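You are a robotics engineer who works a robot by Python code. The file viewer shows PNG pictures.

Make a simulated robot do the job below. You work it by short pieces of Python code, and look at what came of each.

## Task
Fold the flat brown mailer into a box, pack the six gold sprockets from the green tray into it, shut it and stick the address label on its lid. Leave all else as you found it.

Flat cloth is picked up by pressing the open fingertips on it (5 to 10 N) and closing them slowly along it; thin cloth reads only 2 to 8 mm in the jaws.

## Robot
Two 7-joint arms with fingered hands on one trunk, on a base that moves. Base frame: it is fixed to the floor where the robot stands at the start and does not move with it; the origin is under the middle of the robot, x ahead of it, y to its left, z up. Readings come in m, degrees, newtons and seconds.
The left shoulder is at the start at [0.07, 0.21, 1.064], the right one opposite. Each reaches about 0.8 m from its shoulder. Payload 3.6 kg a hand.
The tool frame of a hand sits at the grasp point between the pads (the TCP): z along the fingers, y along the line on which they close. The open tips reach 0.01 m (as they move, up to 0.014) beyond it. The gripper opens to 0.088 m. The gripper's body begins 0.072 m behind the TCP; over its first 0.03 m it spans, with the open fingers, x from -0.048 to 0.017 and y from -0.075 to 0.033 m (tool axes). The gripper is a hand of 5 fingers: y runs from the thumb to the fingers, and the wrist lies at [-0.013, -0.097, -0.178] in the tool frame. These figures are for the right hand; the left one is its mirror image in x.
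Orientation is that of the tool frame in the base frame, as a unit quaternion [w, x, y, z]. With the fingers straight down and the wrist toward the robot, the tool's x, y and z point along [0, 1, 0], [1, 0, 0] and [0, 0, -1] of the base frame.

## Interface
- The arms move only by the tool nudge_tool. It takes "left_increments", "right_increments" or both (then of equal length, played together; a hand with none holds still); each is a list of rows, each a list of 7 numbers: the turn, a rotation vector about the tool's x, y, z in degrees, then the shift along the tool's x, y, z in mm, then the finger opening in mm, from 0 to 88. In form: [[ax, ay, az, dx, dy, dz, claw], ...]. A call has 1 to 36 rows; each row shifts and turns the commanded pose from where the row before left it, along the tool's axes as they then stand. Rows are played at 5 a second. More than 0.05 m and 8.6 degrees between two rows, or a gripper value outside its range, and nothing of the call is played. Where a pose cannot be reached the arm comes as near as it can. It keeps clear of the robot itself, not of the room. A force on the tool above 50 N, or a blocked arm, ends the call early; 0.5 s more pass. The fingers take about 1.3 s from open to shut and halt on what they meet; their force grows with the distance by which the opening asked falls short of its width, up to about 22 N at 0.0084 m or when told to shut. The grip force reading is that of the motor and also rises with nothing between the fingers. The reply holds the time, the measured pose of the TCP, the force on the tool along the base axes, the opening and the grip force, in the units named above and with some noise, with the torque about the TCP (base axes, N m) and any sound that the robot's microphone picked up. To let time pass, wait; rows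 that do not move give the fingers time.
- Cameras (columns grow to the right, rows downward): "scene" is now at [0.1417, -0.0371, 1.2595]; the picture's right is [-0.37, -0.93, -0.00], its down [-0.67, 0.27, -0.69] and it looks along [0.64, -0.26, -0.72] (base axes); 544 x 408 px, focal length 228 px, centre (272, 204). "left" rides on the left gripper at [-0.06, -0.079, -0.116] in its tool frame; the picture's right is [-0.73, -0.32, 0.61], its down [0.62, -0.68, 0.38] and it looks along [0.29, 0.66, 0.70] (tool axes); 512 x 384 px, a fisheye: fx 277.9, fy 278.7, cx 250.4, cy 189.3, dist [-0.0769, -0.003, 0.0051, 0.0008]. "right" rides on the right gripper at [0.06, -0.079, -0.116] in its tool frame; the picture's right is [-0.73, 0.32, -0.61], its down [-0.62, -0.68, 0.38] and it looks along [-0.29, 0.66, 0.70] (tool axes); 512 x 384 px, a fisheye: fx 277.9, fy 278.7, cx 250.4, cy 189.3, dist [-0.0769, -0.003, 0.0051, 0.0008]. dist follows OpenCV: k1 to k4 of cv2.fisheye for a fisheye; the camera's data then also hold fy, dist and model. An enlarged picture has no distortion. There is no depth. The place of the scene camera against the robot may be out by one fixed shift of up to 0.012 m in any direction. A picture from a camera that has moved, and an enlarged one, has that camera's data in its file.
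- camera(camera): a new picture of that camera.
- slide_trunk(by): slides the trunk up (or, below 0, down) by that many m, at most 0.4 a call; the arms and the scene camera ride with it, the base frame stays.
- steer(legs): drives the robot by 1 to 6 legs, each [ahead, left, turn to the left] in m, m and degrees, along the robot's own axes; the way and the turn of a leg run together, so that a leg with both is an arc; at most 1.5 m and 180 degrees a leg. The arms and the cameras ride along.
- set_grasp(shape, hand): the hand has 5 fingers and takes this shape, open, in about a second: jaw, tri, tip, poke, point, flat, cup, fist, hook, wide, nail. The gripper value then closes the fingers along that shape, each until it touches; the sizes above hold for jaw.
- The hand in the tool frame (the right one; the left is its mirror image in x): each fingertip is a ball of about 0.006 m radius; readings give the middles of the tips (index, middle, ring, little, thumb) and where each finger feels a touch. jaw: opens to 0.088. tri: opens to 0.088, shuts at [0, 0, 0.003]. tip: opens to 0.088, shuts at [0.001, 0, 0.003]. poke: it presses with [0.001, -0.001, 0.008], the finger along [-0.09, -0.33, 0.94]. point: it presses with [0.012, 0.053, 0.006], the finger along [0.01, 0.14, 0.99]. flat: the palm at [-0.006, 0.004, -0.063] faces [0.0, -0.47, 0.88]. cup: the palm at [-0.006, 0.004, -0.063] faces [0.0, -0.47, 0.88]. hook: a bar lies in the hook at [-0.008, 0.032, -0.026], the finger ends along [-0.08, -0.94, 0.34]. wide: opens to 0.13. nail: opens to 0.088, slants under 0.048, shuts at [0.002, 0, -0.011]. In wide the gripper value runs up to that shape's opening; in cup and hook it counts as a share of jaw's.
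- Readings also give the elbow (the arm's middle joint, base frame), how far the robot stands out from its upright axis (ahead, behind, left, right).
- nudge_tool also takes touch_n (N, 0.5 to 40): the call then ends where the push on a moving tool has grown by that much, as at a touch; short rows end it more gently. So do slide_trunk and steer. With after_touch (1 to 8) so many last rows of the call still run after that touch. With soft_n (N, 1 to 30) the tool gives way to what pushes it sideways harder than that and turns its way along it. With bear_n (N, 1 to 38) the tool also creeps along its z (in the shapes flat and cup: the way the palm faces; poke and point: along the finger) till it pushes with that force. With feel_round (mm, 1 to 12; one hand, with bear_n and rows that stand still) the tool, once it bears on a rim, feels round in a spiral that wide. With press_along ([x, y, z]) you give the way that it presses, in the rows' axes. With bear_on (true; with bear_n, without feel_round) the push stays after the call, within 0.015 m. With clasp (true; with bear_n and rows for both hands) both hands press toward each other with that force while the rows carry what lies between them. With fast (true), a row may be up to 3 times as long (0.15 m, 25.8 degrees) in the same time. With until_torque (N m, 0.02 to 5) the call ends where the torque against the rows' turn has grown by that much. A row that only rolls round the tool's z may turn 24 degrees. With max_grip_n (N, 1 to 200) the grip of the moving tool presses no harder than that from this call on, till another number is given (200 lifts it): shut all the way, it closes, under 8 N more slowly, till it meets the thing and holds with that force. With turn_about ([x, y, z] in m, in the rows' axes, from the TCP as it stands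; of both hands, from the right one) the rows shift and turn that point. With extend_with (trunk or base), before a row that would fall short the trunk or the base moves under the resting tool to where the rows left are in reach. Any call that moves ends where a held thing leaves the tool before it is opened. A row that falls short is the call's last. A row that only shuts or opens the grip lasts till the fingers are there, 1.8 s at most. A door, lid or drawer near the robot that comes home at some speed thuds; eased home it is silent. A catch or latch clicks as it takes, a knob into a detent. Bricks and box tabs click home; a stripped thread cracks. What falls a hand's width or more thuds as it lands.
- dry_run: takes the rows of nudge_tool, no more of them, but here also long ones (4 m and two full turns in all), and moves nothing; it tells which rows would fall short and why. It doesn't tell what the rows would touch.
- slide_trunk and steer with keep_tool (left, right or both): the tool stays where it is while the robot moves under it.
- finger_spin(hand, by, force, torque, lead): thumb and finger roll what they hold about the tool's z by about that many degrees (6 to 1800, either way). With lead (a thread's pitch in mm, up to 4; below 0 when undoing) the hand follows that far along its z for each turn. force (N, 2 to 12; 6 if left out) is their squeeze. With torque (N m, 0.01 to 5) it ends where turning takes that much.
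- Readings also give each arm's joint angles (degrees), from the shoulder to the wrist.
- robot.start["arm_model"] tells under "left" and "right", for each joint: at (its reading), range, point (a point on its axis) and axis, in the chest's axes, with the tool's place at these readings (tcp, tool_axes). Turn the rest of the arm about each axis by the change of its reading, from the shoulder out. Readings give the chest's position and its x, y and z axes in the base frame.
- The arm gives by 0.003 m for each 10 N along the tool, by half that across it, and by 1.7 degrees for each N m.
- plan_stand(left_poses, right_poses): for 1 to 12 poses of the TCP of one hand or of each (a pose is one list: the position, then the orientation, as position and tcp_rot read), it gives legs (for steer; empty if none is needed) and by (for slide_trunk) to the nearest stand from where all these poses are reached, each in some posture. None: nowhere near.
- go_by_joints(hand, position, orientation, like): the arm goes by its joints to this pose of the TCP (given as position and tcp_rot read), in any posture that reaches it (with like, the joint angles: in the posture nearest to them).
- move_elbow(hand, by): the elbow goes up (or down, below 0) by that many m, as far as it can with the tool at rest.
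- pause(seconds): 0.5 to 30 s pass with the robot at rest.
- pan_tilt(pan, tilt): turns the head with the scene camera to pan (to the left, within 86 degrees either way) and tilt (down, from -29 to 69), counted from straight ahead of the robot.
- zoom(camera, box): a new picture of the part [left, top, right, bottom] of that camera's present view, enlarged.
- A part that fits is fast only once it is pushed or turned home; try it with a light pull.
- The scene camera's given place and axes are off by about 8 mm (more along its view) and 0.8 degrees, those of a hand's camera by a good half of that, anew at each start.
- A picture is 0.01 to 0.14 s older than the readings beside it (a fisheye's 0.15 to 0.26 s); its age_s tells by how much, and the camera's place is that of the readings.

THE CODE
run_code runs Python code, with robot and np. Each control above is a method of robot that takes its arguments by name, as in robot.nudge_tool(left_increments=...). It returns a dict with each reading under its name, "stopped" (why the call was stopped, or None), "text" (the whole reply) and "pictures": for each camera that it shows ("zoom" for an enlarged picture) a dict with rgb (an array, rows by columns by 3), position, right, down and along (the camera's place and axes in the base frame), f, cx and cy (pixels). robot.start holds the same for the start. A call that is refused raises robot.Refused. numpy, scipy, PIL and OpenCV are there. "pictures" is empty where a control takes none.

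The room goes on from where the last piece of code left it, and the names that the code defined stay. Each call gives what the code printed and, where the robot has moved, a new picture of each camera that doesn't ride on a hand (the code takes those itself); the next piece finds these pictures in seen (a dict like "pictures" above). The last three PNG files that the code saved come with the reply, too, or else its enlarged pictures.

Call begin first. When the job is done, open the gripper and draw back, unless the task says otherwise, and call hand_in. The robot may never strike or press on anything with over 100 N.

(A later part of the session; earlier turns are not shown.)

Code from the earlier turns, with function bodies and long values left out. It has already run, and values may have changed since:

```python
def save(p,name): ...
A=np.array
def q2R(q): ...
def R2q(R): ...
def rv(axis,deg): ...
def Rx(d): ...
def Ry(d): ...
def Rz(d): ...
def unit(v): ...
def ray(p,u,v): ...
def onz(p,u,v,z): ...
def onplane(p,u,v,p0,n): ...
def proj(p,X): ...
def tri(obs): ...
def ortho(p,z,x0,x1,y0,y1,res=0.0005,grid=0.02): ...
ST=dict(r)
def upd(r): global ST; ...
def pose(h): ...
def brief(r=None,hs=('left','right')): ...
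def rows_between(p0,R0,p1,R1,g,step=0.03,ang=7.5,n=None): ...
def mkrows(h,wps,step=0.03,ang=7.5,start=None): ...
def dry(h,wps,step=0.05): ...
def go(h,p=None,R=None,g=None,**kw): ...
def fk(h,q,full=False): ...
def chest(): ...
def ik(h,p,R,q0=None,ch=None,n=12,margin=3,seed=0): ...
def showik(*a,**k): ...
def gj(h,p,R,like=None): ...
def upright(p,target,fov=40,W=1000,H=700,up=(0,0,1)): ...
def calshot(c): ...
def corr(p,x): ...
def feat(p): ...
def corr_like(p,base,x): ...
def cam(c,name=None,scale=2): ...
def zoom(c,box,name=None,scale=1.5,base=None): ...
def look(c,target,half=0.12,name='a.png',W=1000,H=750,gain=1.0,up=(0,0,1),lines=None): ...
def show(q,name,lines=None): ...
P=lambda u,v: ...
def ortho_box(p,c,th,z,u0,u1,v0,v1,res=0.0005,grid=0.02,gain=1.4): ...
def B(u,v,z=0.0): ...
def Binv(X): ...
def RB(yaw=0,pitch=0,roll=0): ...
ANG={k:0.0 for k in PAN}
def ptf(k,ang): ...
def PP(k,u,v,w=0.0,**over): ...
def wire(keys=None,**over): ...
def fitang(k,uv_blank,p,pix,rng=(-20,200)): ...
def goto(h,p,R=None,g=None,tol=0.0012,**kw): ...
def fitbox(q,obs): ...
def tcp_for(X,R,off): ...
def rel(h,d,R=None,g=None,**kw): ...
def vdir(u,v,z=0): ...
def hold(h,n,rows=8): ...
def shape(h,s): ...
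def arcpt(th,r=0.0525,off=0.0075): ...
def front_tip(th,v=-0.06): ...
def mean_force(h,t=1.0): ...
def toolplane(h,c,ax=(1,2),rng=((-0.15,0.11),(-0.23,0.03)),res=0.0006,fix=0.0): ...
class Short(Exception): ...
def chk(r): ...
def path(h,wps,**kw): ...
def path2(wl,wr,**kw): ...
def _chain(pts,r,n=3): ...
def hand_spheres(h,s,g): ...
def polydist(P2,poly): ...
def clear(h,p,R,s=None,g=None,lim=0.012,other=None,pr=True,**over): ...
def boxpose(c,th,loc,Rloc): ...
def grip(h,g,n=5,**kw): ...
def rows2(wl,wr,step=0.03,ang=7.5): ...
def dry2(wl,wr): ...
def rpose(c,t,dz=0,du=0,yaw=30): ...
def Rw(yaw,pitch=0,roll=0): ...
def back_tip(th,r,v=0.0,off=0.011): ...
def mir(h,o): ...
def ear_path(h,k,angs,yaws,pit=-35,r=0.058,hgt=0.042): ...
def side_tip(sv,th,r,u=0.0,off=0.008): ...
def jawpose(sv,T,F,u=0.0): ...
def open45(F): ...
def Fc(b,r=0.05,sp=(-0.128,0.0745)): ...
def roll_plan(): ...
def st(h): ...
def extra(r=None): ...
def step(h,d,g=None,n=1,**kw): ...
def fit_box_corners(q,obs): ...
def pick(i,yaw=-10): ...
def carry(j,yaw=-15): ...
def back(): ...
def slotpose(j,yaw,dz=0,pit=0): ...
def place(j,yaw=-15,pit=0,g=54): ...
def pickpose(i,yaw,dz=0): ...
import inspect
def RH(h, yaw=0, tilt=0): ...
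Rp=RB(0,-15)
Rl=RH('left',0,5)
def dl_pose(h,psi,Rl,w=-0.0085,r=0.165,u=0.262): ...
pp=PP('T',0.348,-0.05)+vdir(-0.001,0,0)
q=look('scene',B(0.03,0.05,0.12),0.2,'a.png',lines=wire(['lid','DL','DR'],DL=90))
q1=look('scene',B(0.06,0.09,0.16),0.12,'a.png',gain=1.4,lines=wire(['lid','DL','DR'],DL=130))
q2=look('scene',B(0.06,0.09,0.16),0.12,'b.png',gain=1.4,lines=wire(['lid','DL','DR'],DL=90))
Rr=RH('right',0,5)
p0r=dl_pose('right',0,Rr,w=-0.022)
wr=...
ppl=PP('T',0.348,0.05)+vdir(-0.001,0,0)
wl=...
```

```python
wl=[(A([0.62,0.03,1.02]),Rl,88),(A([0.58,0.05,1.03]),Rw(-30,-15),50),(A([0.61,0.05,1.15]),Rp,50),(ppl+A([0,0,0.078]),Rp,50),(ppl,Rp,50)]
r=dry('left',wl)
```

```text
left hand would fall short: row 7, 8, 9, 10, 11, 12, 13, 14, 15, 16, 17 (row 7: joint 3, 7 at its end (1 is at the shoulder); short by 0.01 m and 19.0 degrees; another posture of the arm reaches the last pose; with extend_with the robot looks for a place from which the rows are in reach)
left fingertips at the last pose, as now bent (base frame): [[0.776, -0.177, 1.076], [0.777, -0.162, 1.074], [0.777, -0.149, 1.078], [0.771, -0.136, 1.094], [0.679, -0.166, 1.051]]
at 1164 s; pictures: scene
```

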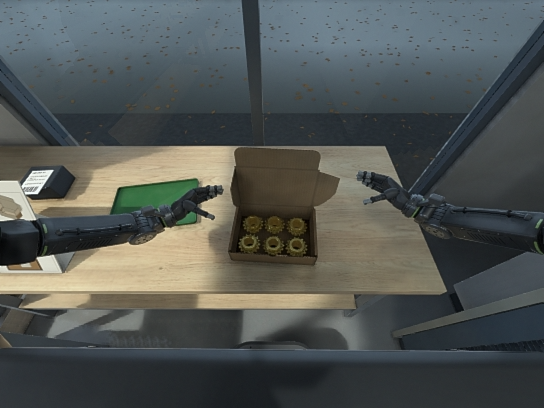

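```python
go('left',A([0.63,0.04,1.11]),Rl,50)
gj('left',A([0.69,0.0,1.16]),Rp,like=[103,27,-110,106,43,-66,93])
r=dry('left',[(ppl+A([0,0,0.078]),Rp,50),(ppl,Rp,50)])
if 'every row' in r['text']:
    goto('left',ppl+A([0,0,0.078]),Rp,50)
    q=look('right',PP('T',0.35,0.0),0.2,'a.png',lines=wire(['lid','T','DL','DR']))
```

```text
left p [0.629, 0.0404, 1.1104] q [0.462, 0.537, 0.505, -0.494] F [0.0, -0.1, -0.4] op 0.0508 gf 0.0
   None ['time: 1166.1', "left joints allow a turn about the tool's z of: [50.0, -30.0]"]
left p [0.6896, 0.0007, 1.1597] q [0.093, 0.722, 0.679, 0.09] F [0.1, -0.1, -0.2] op 0.0508 gf 0.1
   None ['time: 1168.4']
[115.3, 59.6, -119.7, 122.8, 44.0, -55.0, 78.5] [0.3753, 0.2484, 1.3703]
every row is in reach
left fingertips at the last pose, as now bent (base frame): [[0.759, -0.176, 1.07], [0.76, -0.163, 1.069], [0.761, -0.149, 1.073], [0.76, -0.135, 1.083], [0.699, -0.168, 1.054]]
left p [0.7273, -0.1688, 1.1416] q [0.096, 0.722, 0.68, 0.089] F [-0.1, 0.0, 0.1] op 0.0508 gf 0.1
   None ['time: 1172.4', "left joints allow a turn about the tool's z of: [50.0, -100.0]"]
at 1172 s; pictures: scene, a.png
```

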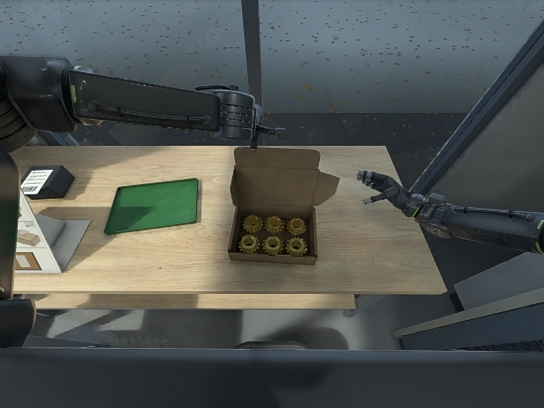

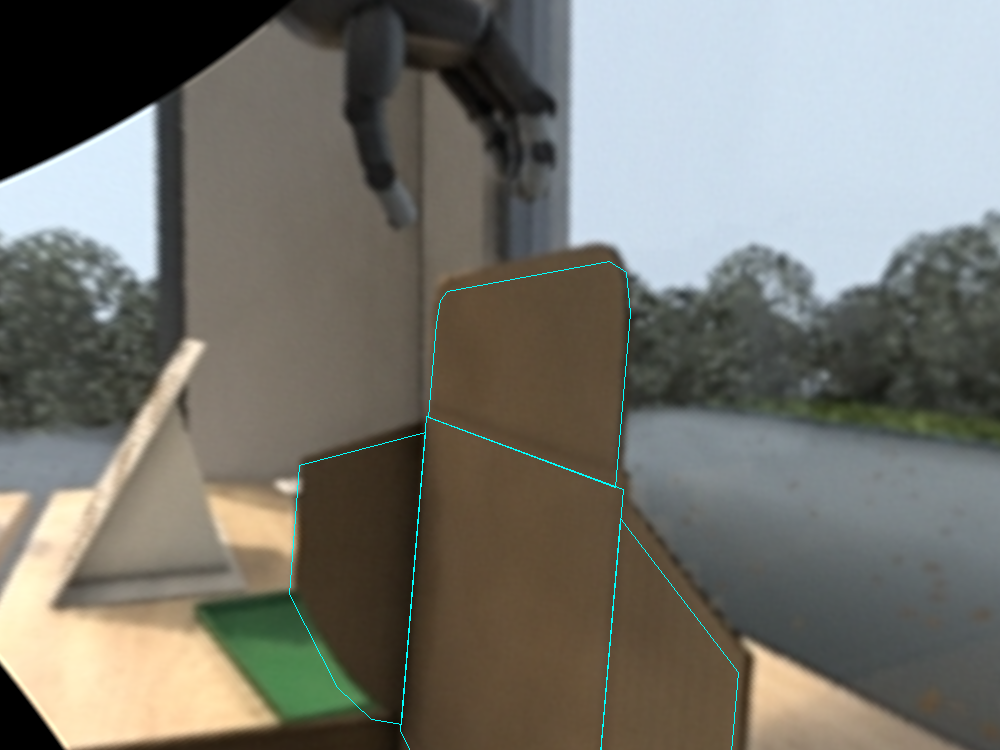

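```python
goto('left',ppl,Rp,50,touch_n=6)
r=grip('left',0,n=4,max_grip_n=8); st('left')
goto('right',dl_pose('right',0,Rr,w=-0.024),Rr,88,touch_n=6); st('right')
for psi in [0,25,50,70,90,105,120,134]:
    r=go('right',dl_pose('right',psi,Rr),Rr,88,quiet=True,step=0.008,touch_n=10); print(psi,end=' '); st('right'); print('   L',ST['left_force'])
    if r['stopped']: break
q1=look('scene',B(0.06,-0.09,0.16),0.12,'a.png',gain=1.4,lines=wire(['lid','DL','DR'],DR=132))
path('right',[(dl_pose('right',psi,Rr),Rr,88) for psi in [120,105,90,75]]+[(dl_pose('right',75,Rr)+vdir(0,-0.02,0),Rr,88)],step=0.012); st('right')
q2=look('scene',B(0.06,-0.09,0.16),0.12,'b.png',gain=1.4,lines=wire(['lid','DL','DR'],DR=87))
```

```text
left p [0.7289, -0.169, 1.0642] q [0.097, 0.721, 0.68, 0.092] F [0.4, -0.5, 0.8] op 0.0508 gf 0.1
   None ['time: 1177.2', "left joints allow a turn about the tool's z of: [60.0, -110.0]"]
left p [0.7289, -0.1691, 1.0643] q [0.096, 0.723, 0.678, 0.091] F [-0.7, 0.1, -0.1] op 0.0 gf 7.6
   None ['time: 1180.0', "left joints allow a turn about the tool's z of: [60.0, -110.0]"]
[[-0.005, -0.0021, 0.0007], [0.0096, -0.0025, 0.0021], [0.0237, -0.0018, -0.0003], [0.0364, 0.0009, -0.0107], [0.0005, -0.0053, 0.0046]]
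F [-0.7, 0.1, -0.1] op 0.0 gf 7.6 touch [[103, 45, 263], [103, 59, 262], [103, 73, 264], [103, 86, 275], [101, 50, 258]] [] None
right p [0.6826, -0.382, 0.9846] q [-0.463, 0.536, 0.509, 0.49] F [0.6, 0.4, -0.3] op 0.0859 gf 0.0
   None ['time: 1185.7', "right joints allow a turn about the tool's z of: [50.0, -50.0]"]
F [0.6, 0.4, -0.3] op 0.0859 gf 0.0 touch [] [] None
0 F [1.0, 0.6, 0.1] op 0.0859 gf 0.0 touch [[93, -186, 195], None, None, None, None] [] None
   L [-1.6, -1.6, -0.1]
25 F [2.4, 0.4, -0.2] op 0.0876 gf 0.1 touch [[74, -176, 195], None, None, None, None] [] None
   L [-2.6, -0.7, -0.4]
50 F [3.1, -0.1, -0.1] op 0.0876 gf 0.1 touch [[66, -154, 193], None, None, None, None] [] None
   L [-1.9, -0.1, -0.5]
70 F [1.6, -1.5, -0.6] op 0.0856 gf 0.0 touch [[55, -140, 198], [57, -138, 184], None, None, None] [] None
   L [-1.1, 1.5, 0.6]
90 F [0.9, -3.3, 1.5] op 0.0866 gf 0.1 touch [None, [56, -122, 186], None, None, None] [] None
   L [0.0, 1.5, -0.7]
105 F [-0.3, -2.6, -0.4] op 0.0848 gf 0.1 touch [None, [53, -109, 185], None, None, None] [] None
   L [-0.7, 0.7, -0.3]
120 F [-0.6, -2.7, 0.3] op 0.0857 gf 0.0 touch [None, [56, -98, 187], None, None, None] [] None
   L [-0.4, 1.8, 0.9]
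134 F [-1.0, -3.3, -0.4] op 0.0848 gf 0.1 touch [[63, -90, 199], [60, -89, 184], None, None, None] [] None
   L [0.6, 1.0, 0.1]
right p [0.619, -0.3746, 0.9918] q [-0.465, 0.537, 0.505, 0.49] F [-0.4, 0.0, 0.0] op 0.0856 gf 0.0
   None ['time: 1197.4', "right joints allow a turn about the tool's z of: [50.0, -60.0]"]
F [-0.4, 0.0, 0.0] op 0.0856 gf 0.0 touch [] [] None
at 1197 s; pictures: scene, a.png, b.png
```

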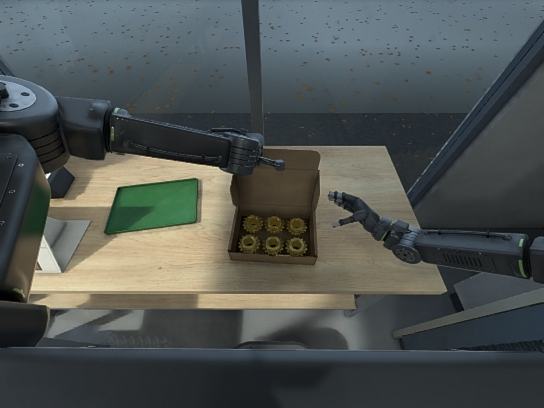

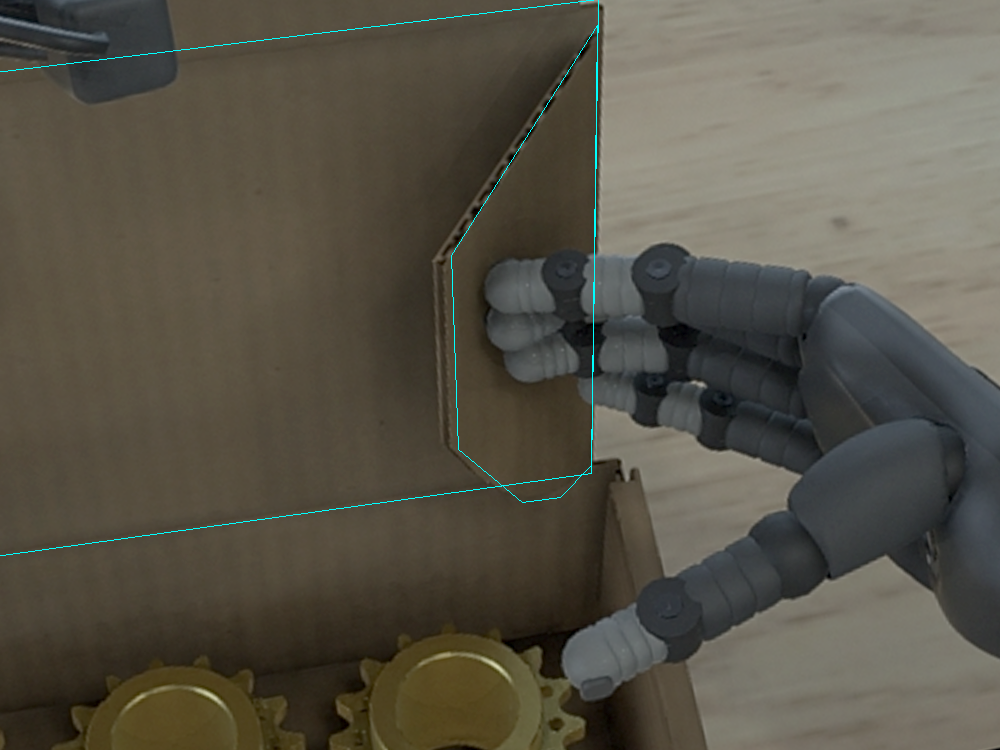

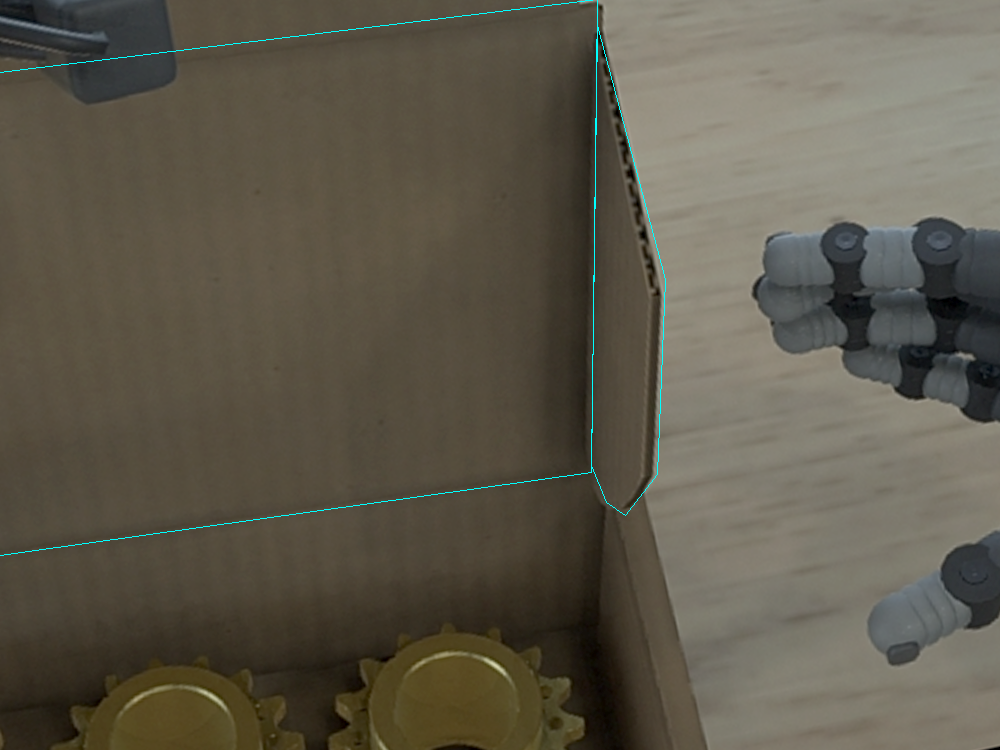

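```python
print(fitang('DR',(0.294,-0.183),q2,(655,292)))
ANG['DR']=88.5
DZ=A([0,0,0.003])
def tk(psi,d=0.045,v=0.05,lid=-2): return PP('T',0.323+d,v,lid=lid,T=psi)+DZ
def tpitch(psi): return -12-0.7*psi
wl=[(tk(psi),RB(0,tpitch(psi)),0) for psi in [0,15,30,45,60,75,90,100,108]]
dry('left',wl)
for psi in [0,45,90,105]:
    print(psi,tk(psi).round(3),end=' '); clear('left',tk(psi),RB(0,tpitch(psi)),'jaw',3,lim=0.02,T=psi)
```

```text
(np.float64(89.5), 10.689047873054692)
every row is in reach
left fingertips at the last pose, as now bent (base frame): [[0.686, -0.17, 1.035], [0.687, -0.155, 1.035], [0.685, -0.142, 1.034], [0.675, -0.128, 1.038], [0.684, -0.165, 1.023]]
0 [ 0.731 -0.169  1.087]     left little-T -4, thumb-T -1, ring-T -1, middle-T 0, index-T 0
45 [ 0.698 -0.167  1.077]     left thumb-T -2, little-T 1, ring-T 2, middle-T 2, index-T 2
90 [ 0.682 -0.166  1.046]     left thumb-T -4, middle-T 2, index-T 2, ring-T 3, little-T 5
105 [ 0.682 -0.166  1.034]     left thumb-T -4, middle-T 2, index-T 2, ring-T 3, little-T 6
at 1197 s; pictures: scene
```

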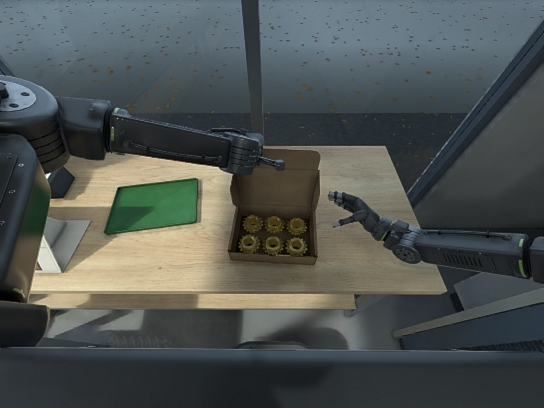

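```python
go('right',A([0.68,-0.46,0.99]),Rr,88,quiet=True)
grip('left',25,n=3)
goto('left',tk(0)+vdir(-0.002,0,0),RB(0,-12),25)
grip('left',0,n=4,max_grip_n=10); st('left')
for psi in [15,30,45,60]:
    r=go('left',tk(psi),RB(0,tpitch(psi)),0,quiet=True,step=0.008,ang=4,touch_n=12); print(psi,end=' '); st('left')
    if r['stopped']: break
q=look('right',PP('T',0.31,-0.1),0.14,'a.png',lines=wire(['lid','T','DR'],T=60))
```

```text
left p [0.729, -0.1691, 1.0644] q [0.097, 0.722, 0.679, 0.092] F [0.0, 0.2, 0.9] op 0.0237 gf 0.0
   None ['time: 1200.5', "left joints allow a turn about the tool's z of: [60.0, -110.0]"]
None
left p [0.7279, -0.1682, 1.0877] q [0.077, 0.724, 0.682, 0.072] F [-0.6, 0.2, -0.8] op 0.0237 gf 0.1
   None ['time: 1202.6', "left joints allow a turn about the tool's z of: [50.0, -100.0]"]
left p [0.7279, -0.1678, 1.0876] q [0.076, 0.725, 0.68, 0.071] F [0.6, -0.1, 0.3] op 0.0 gf 10.1
   None ['time: 1204.4', "left joints allow a turn about the tool's z of: [50.0, -100.0]"]
[[-0.004, 0.0002, 0.0016], [0.0092, -0.0017, 0.002], [0.0231, 0.0, -0.0002], [0.0355, 0.0017, -0.0107], [-0.0001, -0.0044, 0.0036]]
F [0.6, -0.1, 0.3] op 0.0 gf 10.1 touch [[104, 47, 286], [103, 60, 285], [104, 74, 288], [103, 86, 298], [100, 51, 283]] [] None
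15 F [0.9, 0.6, 3.7] op 0.0 gf 10.8 touch [[96, 46, 285], [96, 60, 286], [94, 73, 288], [95, 86, 298], [92, 50, 282]] [] None
30 F [-1.1, 0.6, 9.9] op 0.0 gf 10.0 touch [[81, 44, 304], [85, 59, 285], [84, 74, 286], [81, 86, 298], [83, 51, 280]] [] None
45 F [-1.4, 1.8, 16.0] op 0.0 gf 9.8 touch [[77, 46, 279], [77, 58, 280], [74, 73, 281], [70, 86, 293], [73, 52, 277]] [] None
60 F [-0.7, 0.3, 9.0] op 0.0 gf 10.6 touch [[72, 46, 265], [71, 59, 266], [68, 73, 267], [59, 86, 274], [68, 48, 265]] [] None
at 1210 s; pictures: scene, a.png
```

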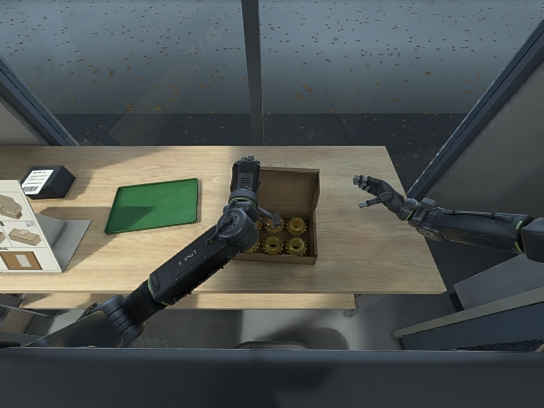

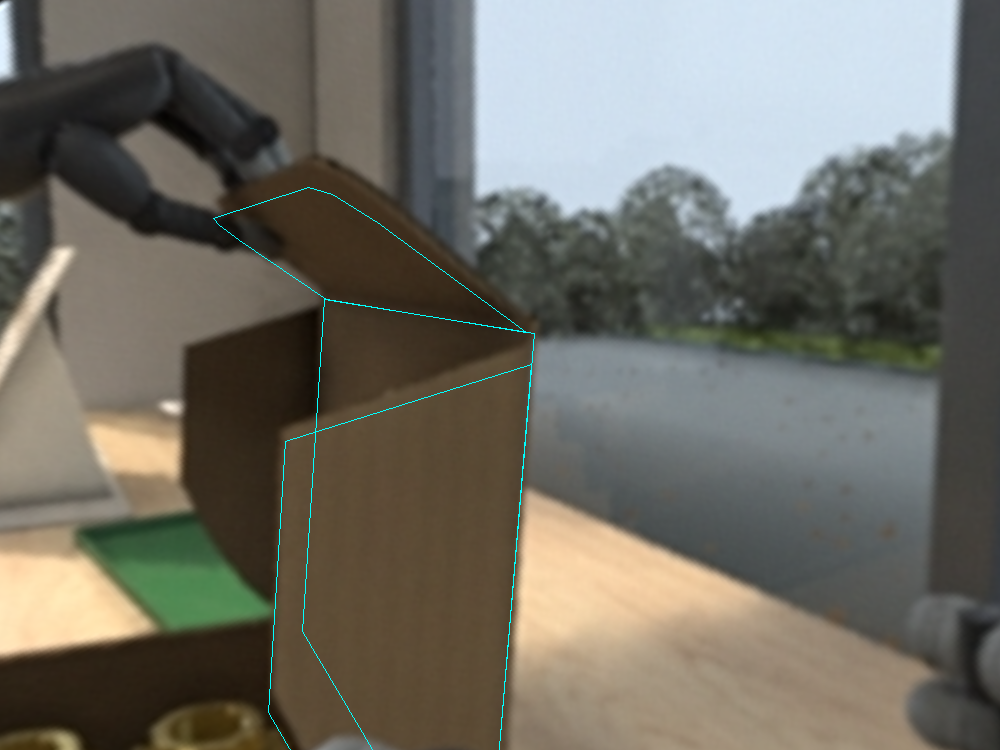

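```python
for psi in [72,84,92,98]:
    r=go('left',tk(psi,d=0.043),RB(0,tpitch(psi)),0,quiet=True,step=0.008,ang=4,touch_n=12); print(psi,end=' '); st('left')
    if r['stopped']: break
q=look('right',PP('T',0.31,-0.1),0.14,'a.png',lines=wire(['lid','T','DR'],T=95))
```

```text
72 F [-1.6, 0.3, 7.2] op 0.0 gf 10.1 touch [[69, 47, 256], [69, 60, 256], [66, 75, 258], None, [66, 51, 254]] [] None
84 F [-2.0, 0.3, 6.3] op 0.0 gf 9.9 touch [[63, 45, 252], [64, 61, 252], [60, 75, 252], None, [60, 50, 250]] [] None
92 F [-1.0, 2.4, 6.3] op 0.0 gf 10.2 touch [[63, 46, 245], [63, 61, 245], [61, 74, 245], None, [60, 51, 242]] [] None
98 F [-1.0, 1.9, 6.4] op 0.0 gf 9.8 touch [[65, 45, 241], [66, 60, 241], [62, 74, 241], None, [61, 50, 238]] [] None
at 1215 s; pictures: scene, a.png
```

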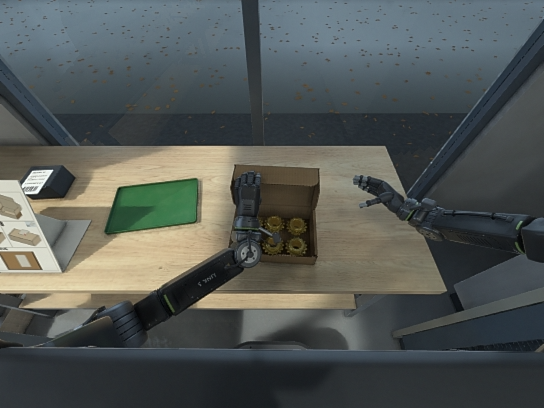

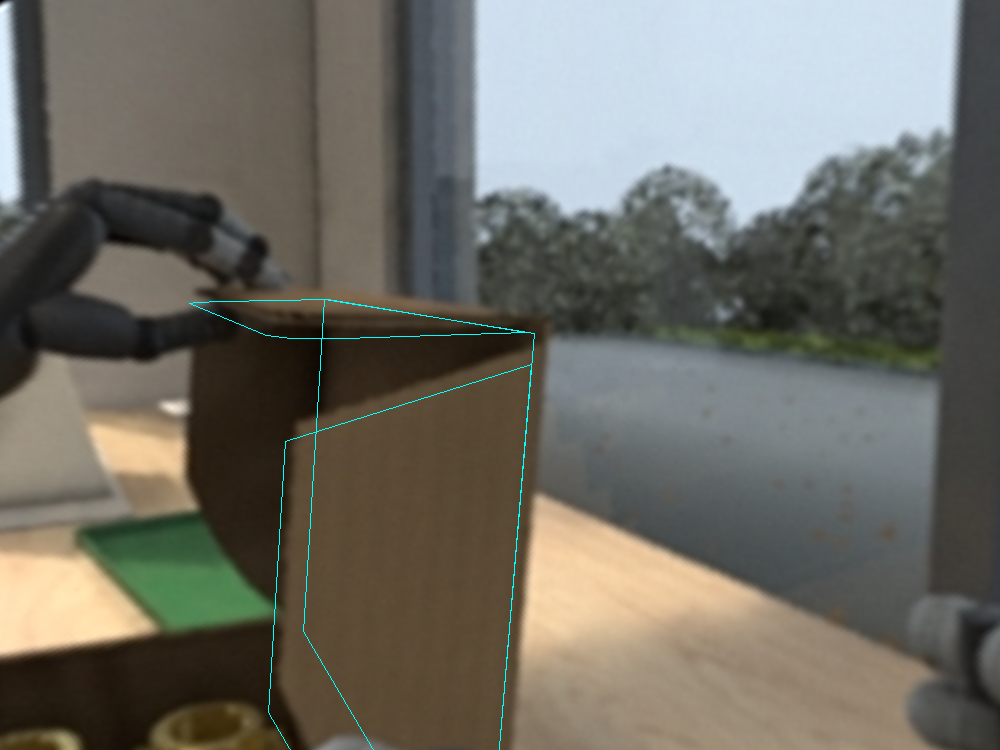

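```python
for lid,psi in [(3,90),(10,82),(20,72),(30,66)]:
    r=go('left',tk(psi,d=0.041,lid=lid),RB(0,-80),0,quiet=True,step=0.008,ang=4,touch_n=8); print(lid,psi,end=' '); st('left')
    if r['stopped']: break
q=look('right',B(0.03,-0.11,0.14),0.14,'a.png',lines=wire(['lid','T','DR'],T=66,lid=30))
q=look('scene',B(0.03,0,0.12),0.2,'b.png',gain=1.3)
```

```text
3 90 F [-0.3, 2.3, 3.9] op 0.0 gf 9.2 touch [[52, 44, 242], [52, 60, 243], [49, 72, 243], None, [49, 50, 241]] [] None
10 82 F [0.0, 2.3, 2.9] op 0.0 gf 10.1 touch [[32, 44, 244], [32, 60, 243], [30, 73, 244], None, [29, 50, 241]] [] None
20 72 F [1.3, 1.1, 2.9] op 0.0 gf 9.8 touch [[3, 44, 235], [4, 61, 236], [1, 75, 236], None, [0, 50, 232]] [] None
30 66 F [0.3, 0.4, 4.0] op 0.0 gf 9.7 touch [[-21, 44, 223], [-22, 59, 223], [-24, 74, 223], None, [-26, 50, 219]] [] None
at 1221 s; pictures: scene, a.png, b.png
```

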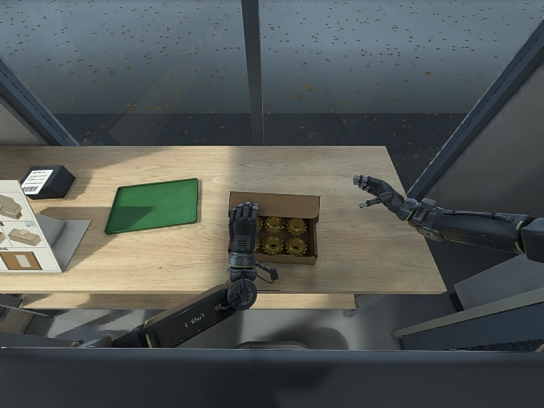

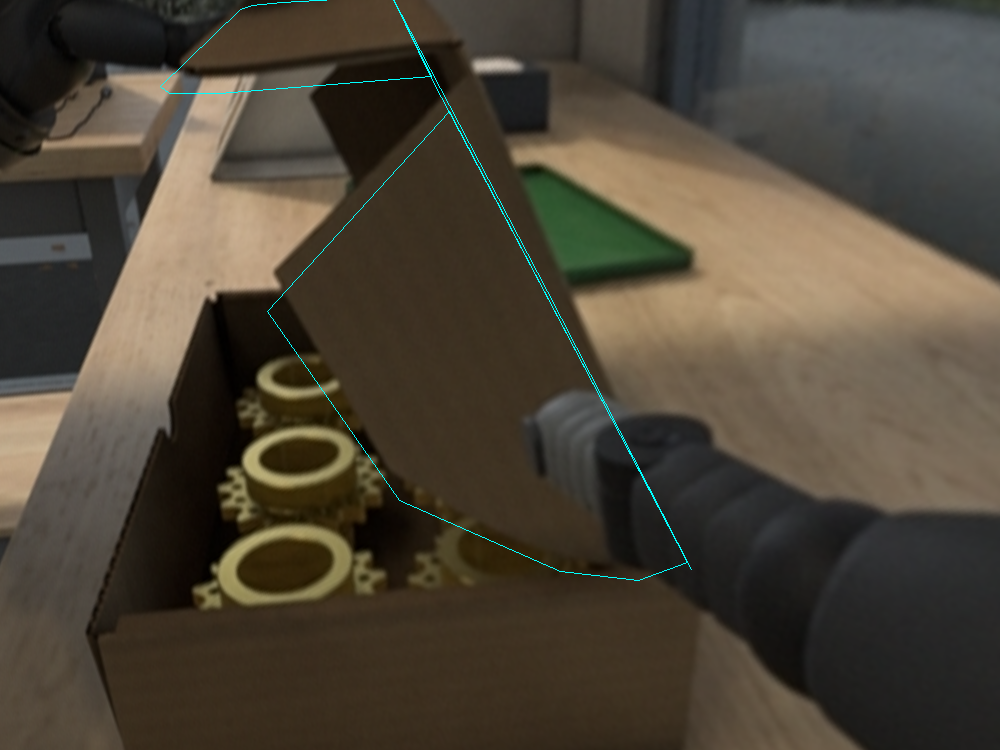

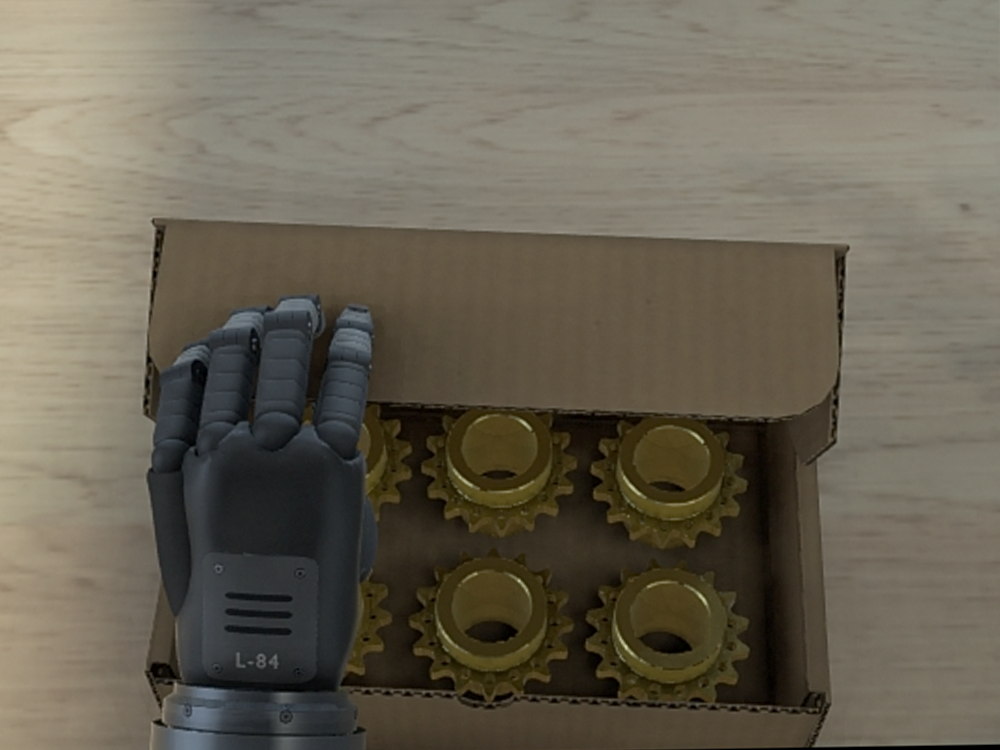

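```python
print(mean_force('left',1.0))
q1=look('scene',B(0.03,-0.12,0.09),0.07,'a.png',gain=1.6)
go('right',A([0.70,-0.47,0.93]),Rr,88,quiet=True)
q=look('right',B(0.03,-0.12,0.12),0.15,'b.png',gain=1.4,lines=wire(['lid','T','DR','SR','K'],T=66,lid=30))
q3=look('left',B(0.04,0.12,0.09),0.1,'c.png',gain=1.6)
```

```text
[0.  0.  4.4]
at 1223 s; pictures: scene, a.png, b.png, c.png
```

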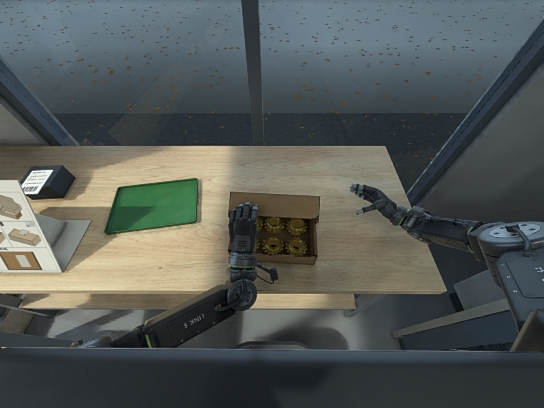

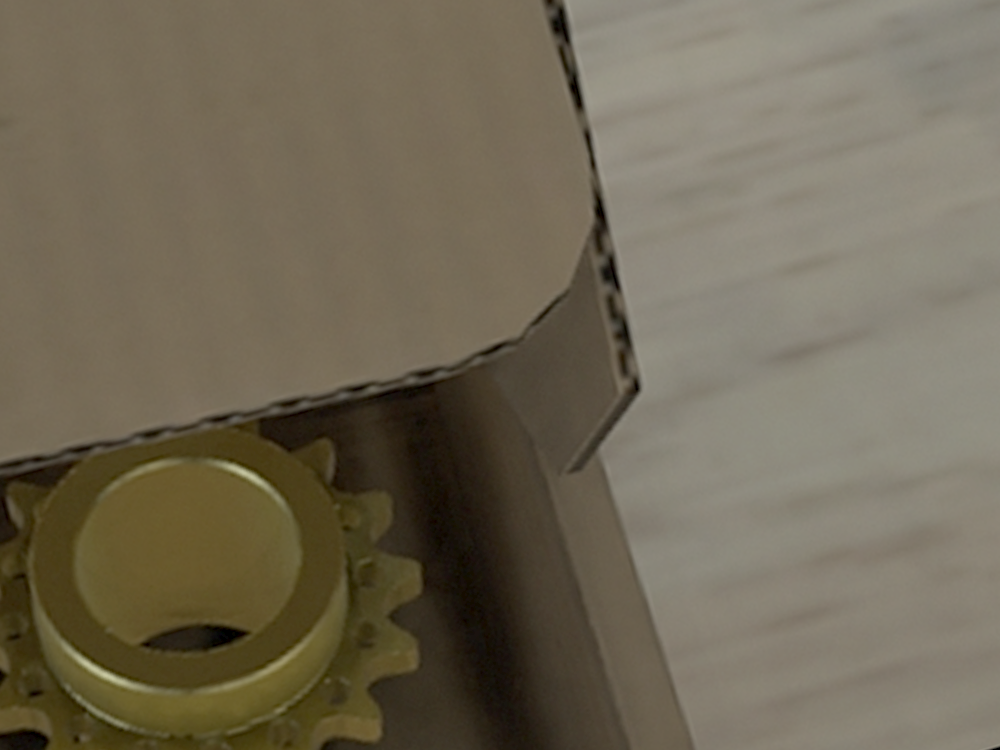

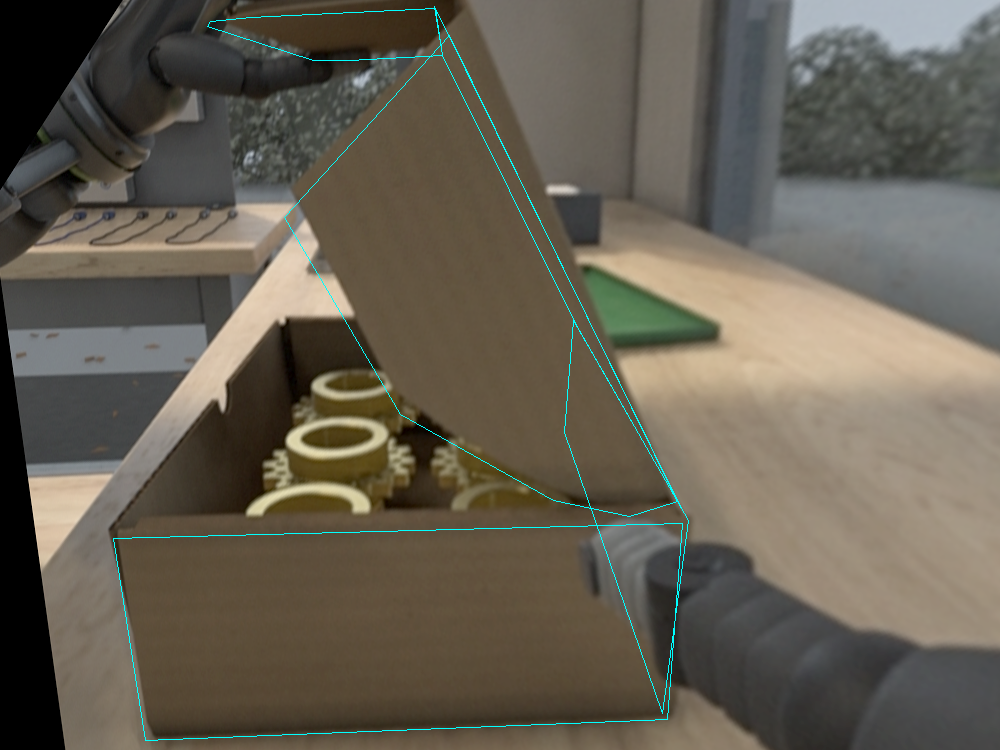

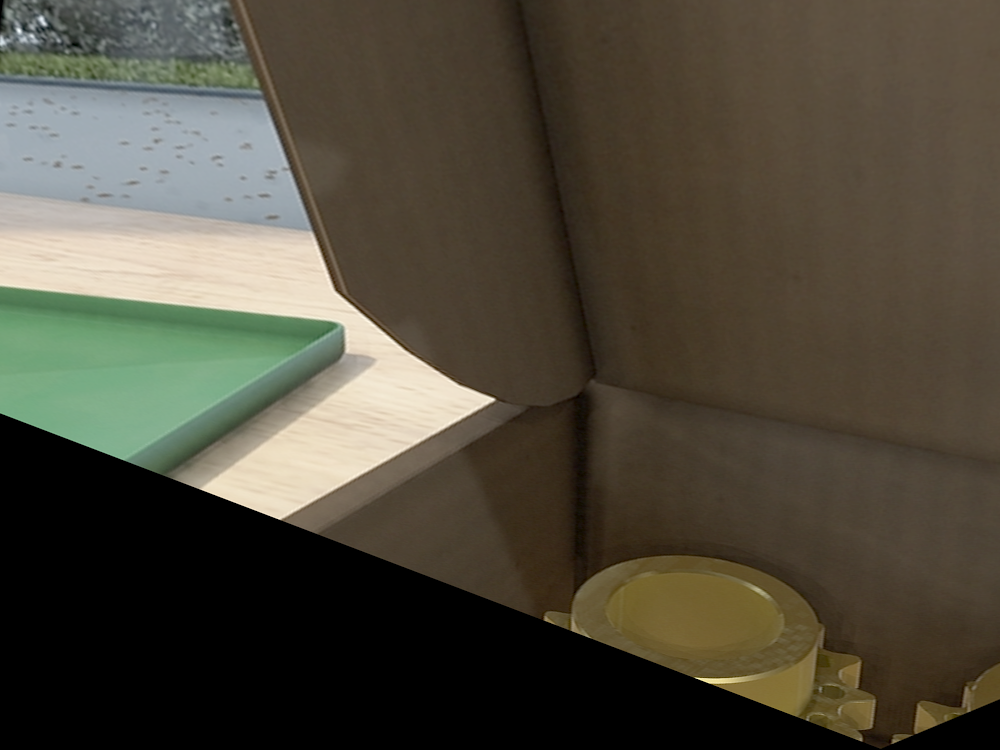

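```python
for lid,psi in [(35,63),(40,62),(45,62)]:
    r=go('left',tk(psi,d=0.041,lid=lid),RB(0,-80),0,quiet=True,step=0.006,ang=4,touch_n=6); print(lid,psi,end=' '); st('left')
    if r['stopped']: break
print(mean_force('left',0.6))
q=look('right',B(0.0,-0.12,0.12),0.15,'b.png',gain=1.4,lines=wire(['lid','T','DR','SR','K'],T=62,lid=45))
q3=look('left',B(0.04,0.12,0.09),0.1,'c.png',gain=1.6)
q1=look('scene',B(0.03,0,0.12),0.2,'a.png',gain=1.3)
```

```text
35 63 F [-0.4, 1.6, 4.4] op 0.0 gf 9.8 touch [[-35, 43, 215], [-35, 59, 216], [-37, 72, 216], None, [-39, 49, 211]] [] None
40 62 F [-2.8, -1.1, 6.3] op 0.0 gf 10.6 touch [[-48, 44, 207], [-45, 61, 206], [-50, 74, 206], None, [-72, 49, 198]] [] None
45 62 F [-6.0, -0.3, 9.9] op 0.0 gf 10.0 touch [[-59, 44, 196], [-55, 63, 197], [-62, 74, 196], None, [-84, 49, 186]] [] None
[-7.2  0.2  9.1]
at 1227 s; pictures: scene, b.png, c.png, a.png
```

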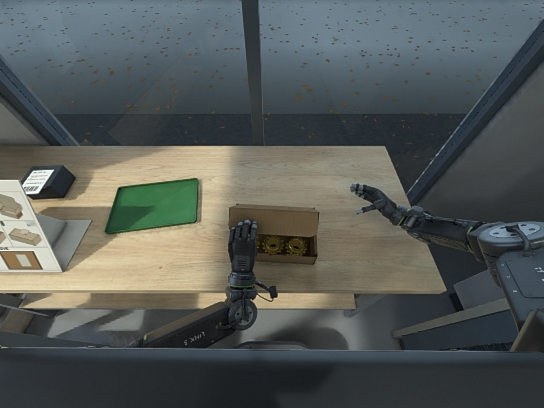

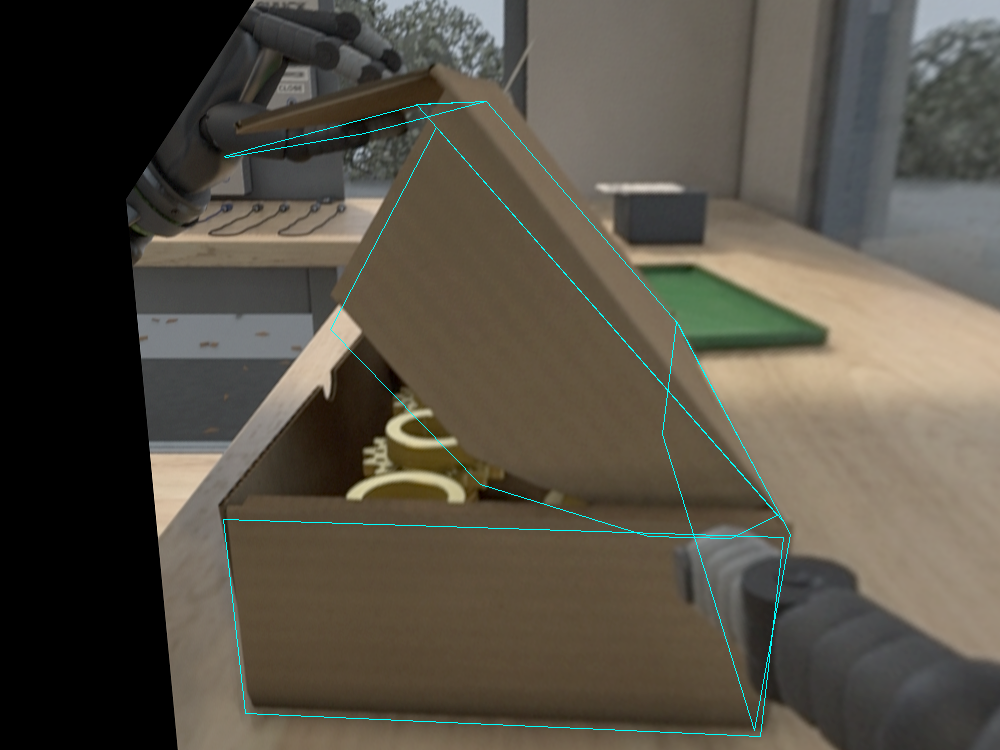

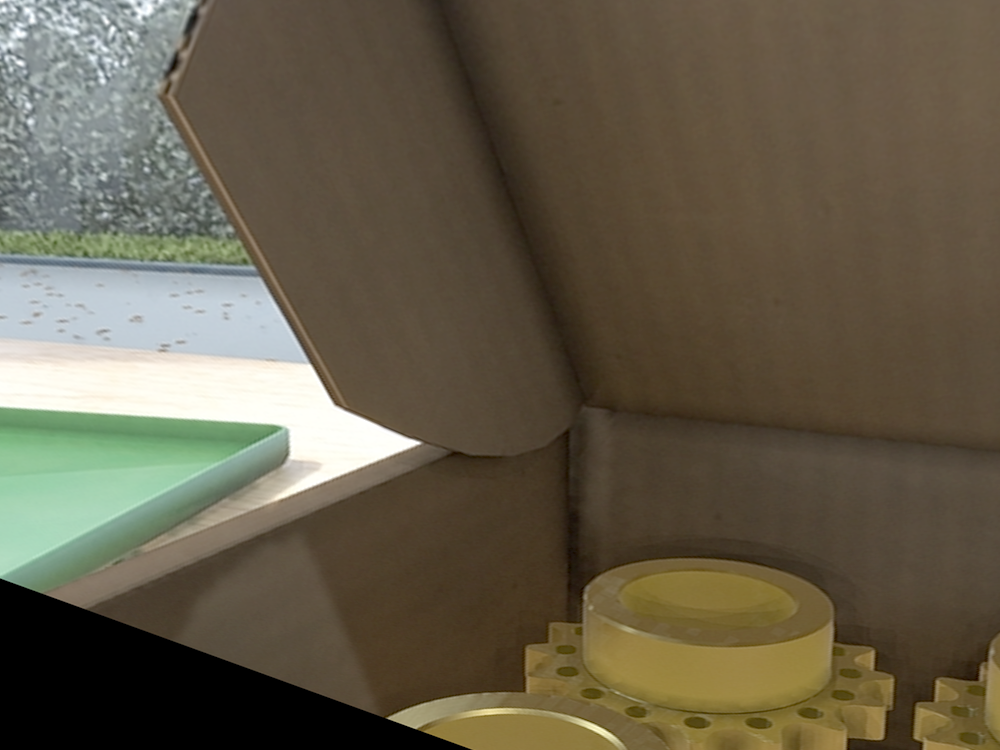

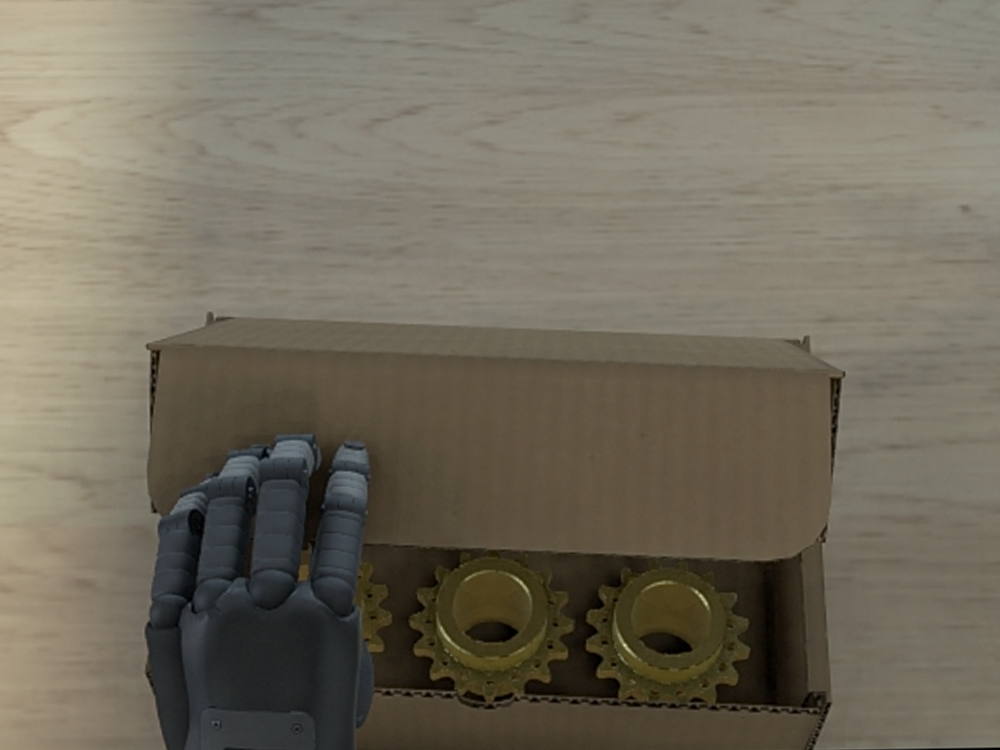

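```python
go('left',tk(60,d=0.043,lid=36)+A([0,0,0.003]),RB(0,-80),0,quiet=True,step=0.006); st('left')
grip('left',45,n=4); st('left')
p,R=pose('left')
go('left',p+vdir(-0.05,0,0.012),R,45,quiet=True,step=0.01); st('left')
q=look('right',B(0.0,-0.12,0.13),0.17,'b.png',gain=1.4,lines=wire(['lid','T','DR','SR','K'],T=62,lid=27))
print(ST['left_joint angles'],ST['left_elbow'])
```

```text
F [-2.2, 1.2, 4.5] op 0.0 gf 9.9 touch [[-38, 45, 214], [-37, 60, 215], [-41, 73, 213], None, [-44, 51, 210]] [] None
left p [0.5817, -0.1603, 1.0135] q [0.465, 0.562, 0.529, 0.433] F [0.4, -0.3, -0.1] op 0.044 gf 0.1
   None ['time: 1232.2', "left joints allow a turn about the tool's z of: [220.0, -110.0]"]
None
F [0.4, -0.3, -0.1] op 0.044 gf 0.1 touch [] [] None
F [0.2, 0.3, 0.4] op 0.044 gf 0.0 touch [] [] None
[-2.5, 28.9, -62.6, 110.5, -111.0, -67.3, 110.2] [0.2123, 0.124, 1.0239]
at 1234 s; pictures: scene, b.png
```

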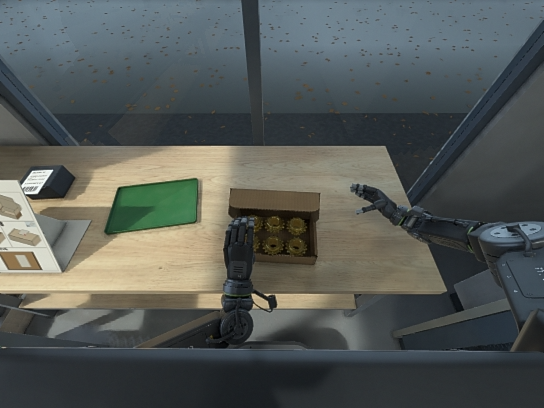

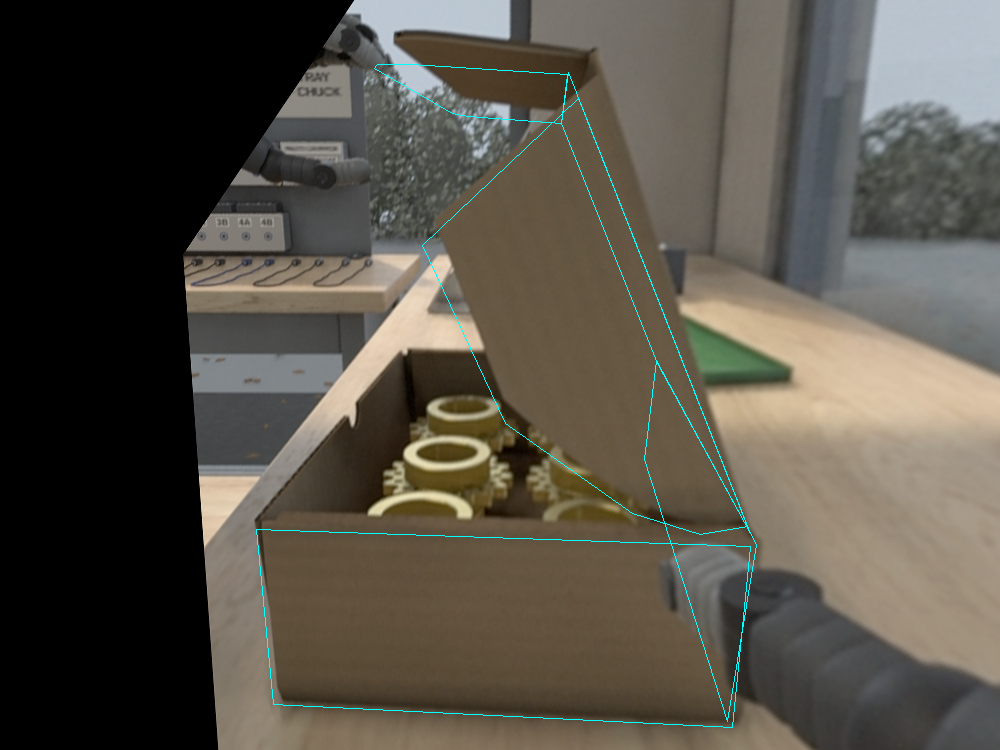

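```python
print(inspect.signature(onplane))
def onv(q,px,v): 
    return Binv(onplane(q,px,B(0,v,0),vdir(0,1,0)))
try:
    for n,px,v in [('lidtop',(595,50),-0.12),('tucktip',(395,37),-0.103),('side front top',(257,522),-0.131),('side back top',(756,536),-0.131),('bottom front',(280,697),-0.131),('bottom back',(733,720),-0.131),('flap corner',(433,222),-0.122),('flap c2',(507,400),-0.122),('hinge',(748,522),-0.12)]:
        print(n,(onv(q,px,v)*1000).round(1))
except Exception as e: print(e)
```

```text
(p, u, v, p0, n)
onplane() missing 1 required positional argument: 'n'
at 1234 s; pictures: none, as the robot has not moved
```

```python
def onv(q,px,v): 
    return Binv(onplane(q,px[0],px[1],B(0,v,0),vdir(0,1,0)))
for n,px,v in [('lidtop',(595,50),-0.12),('tucktip',(395,37),-0.103),('side front top',(257,522),-0.131),('side back top',(756,536),-0.131),('bottom front',(280,697),-0.131),('bottom back',(733,720),-0.131),('flap corner',(433,222),-0.122),('flap c2',(507,400),-0.122),('hinge',(748,522),-0.12)]:
    print(n,(onv(q,px,v)*1000).round(1))
print((Binv(PP('lid',0.157,0))*1000).round(1),(Binv(PP('lid',0.323,0,lid=24))*1000).round(1))
```

```text
lidtop [  28.6 -120.   231.9]
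tucktip [ -35.5 -103.   239. ]
side front top [ -85.1 -131.    77.6]
side back top [  87.  -131.    78.6]
bottom front [ -82.7 -131.     4.9]
bottom back [  85.6 -131.     4.8]
flap corner [ -21.4 -122.   181.1]
flap c2 [   2.5 -122.   121.8]
hinge [  87.2 -120.    78.2]
[88.3  0.  73.9] [ 28.8  -0.  228.9]
at 1234 s; pictures: none, as the robot has not moved
```

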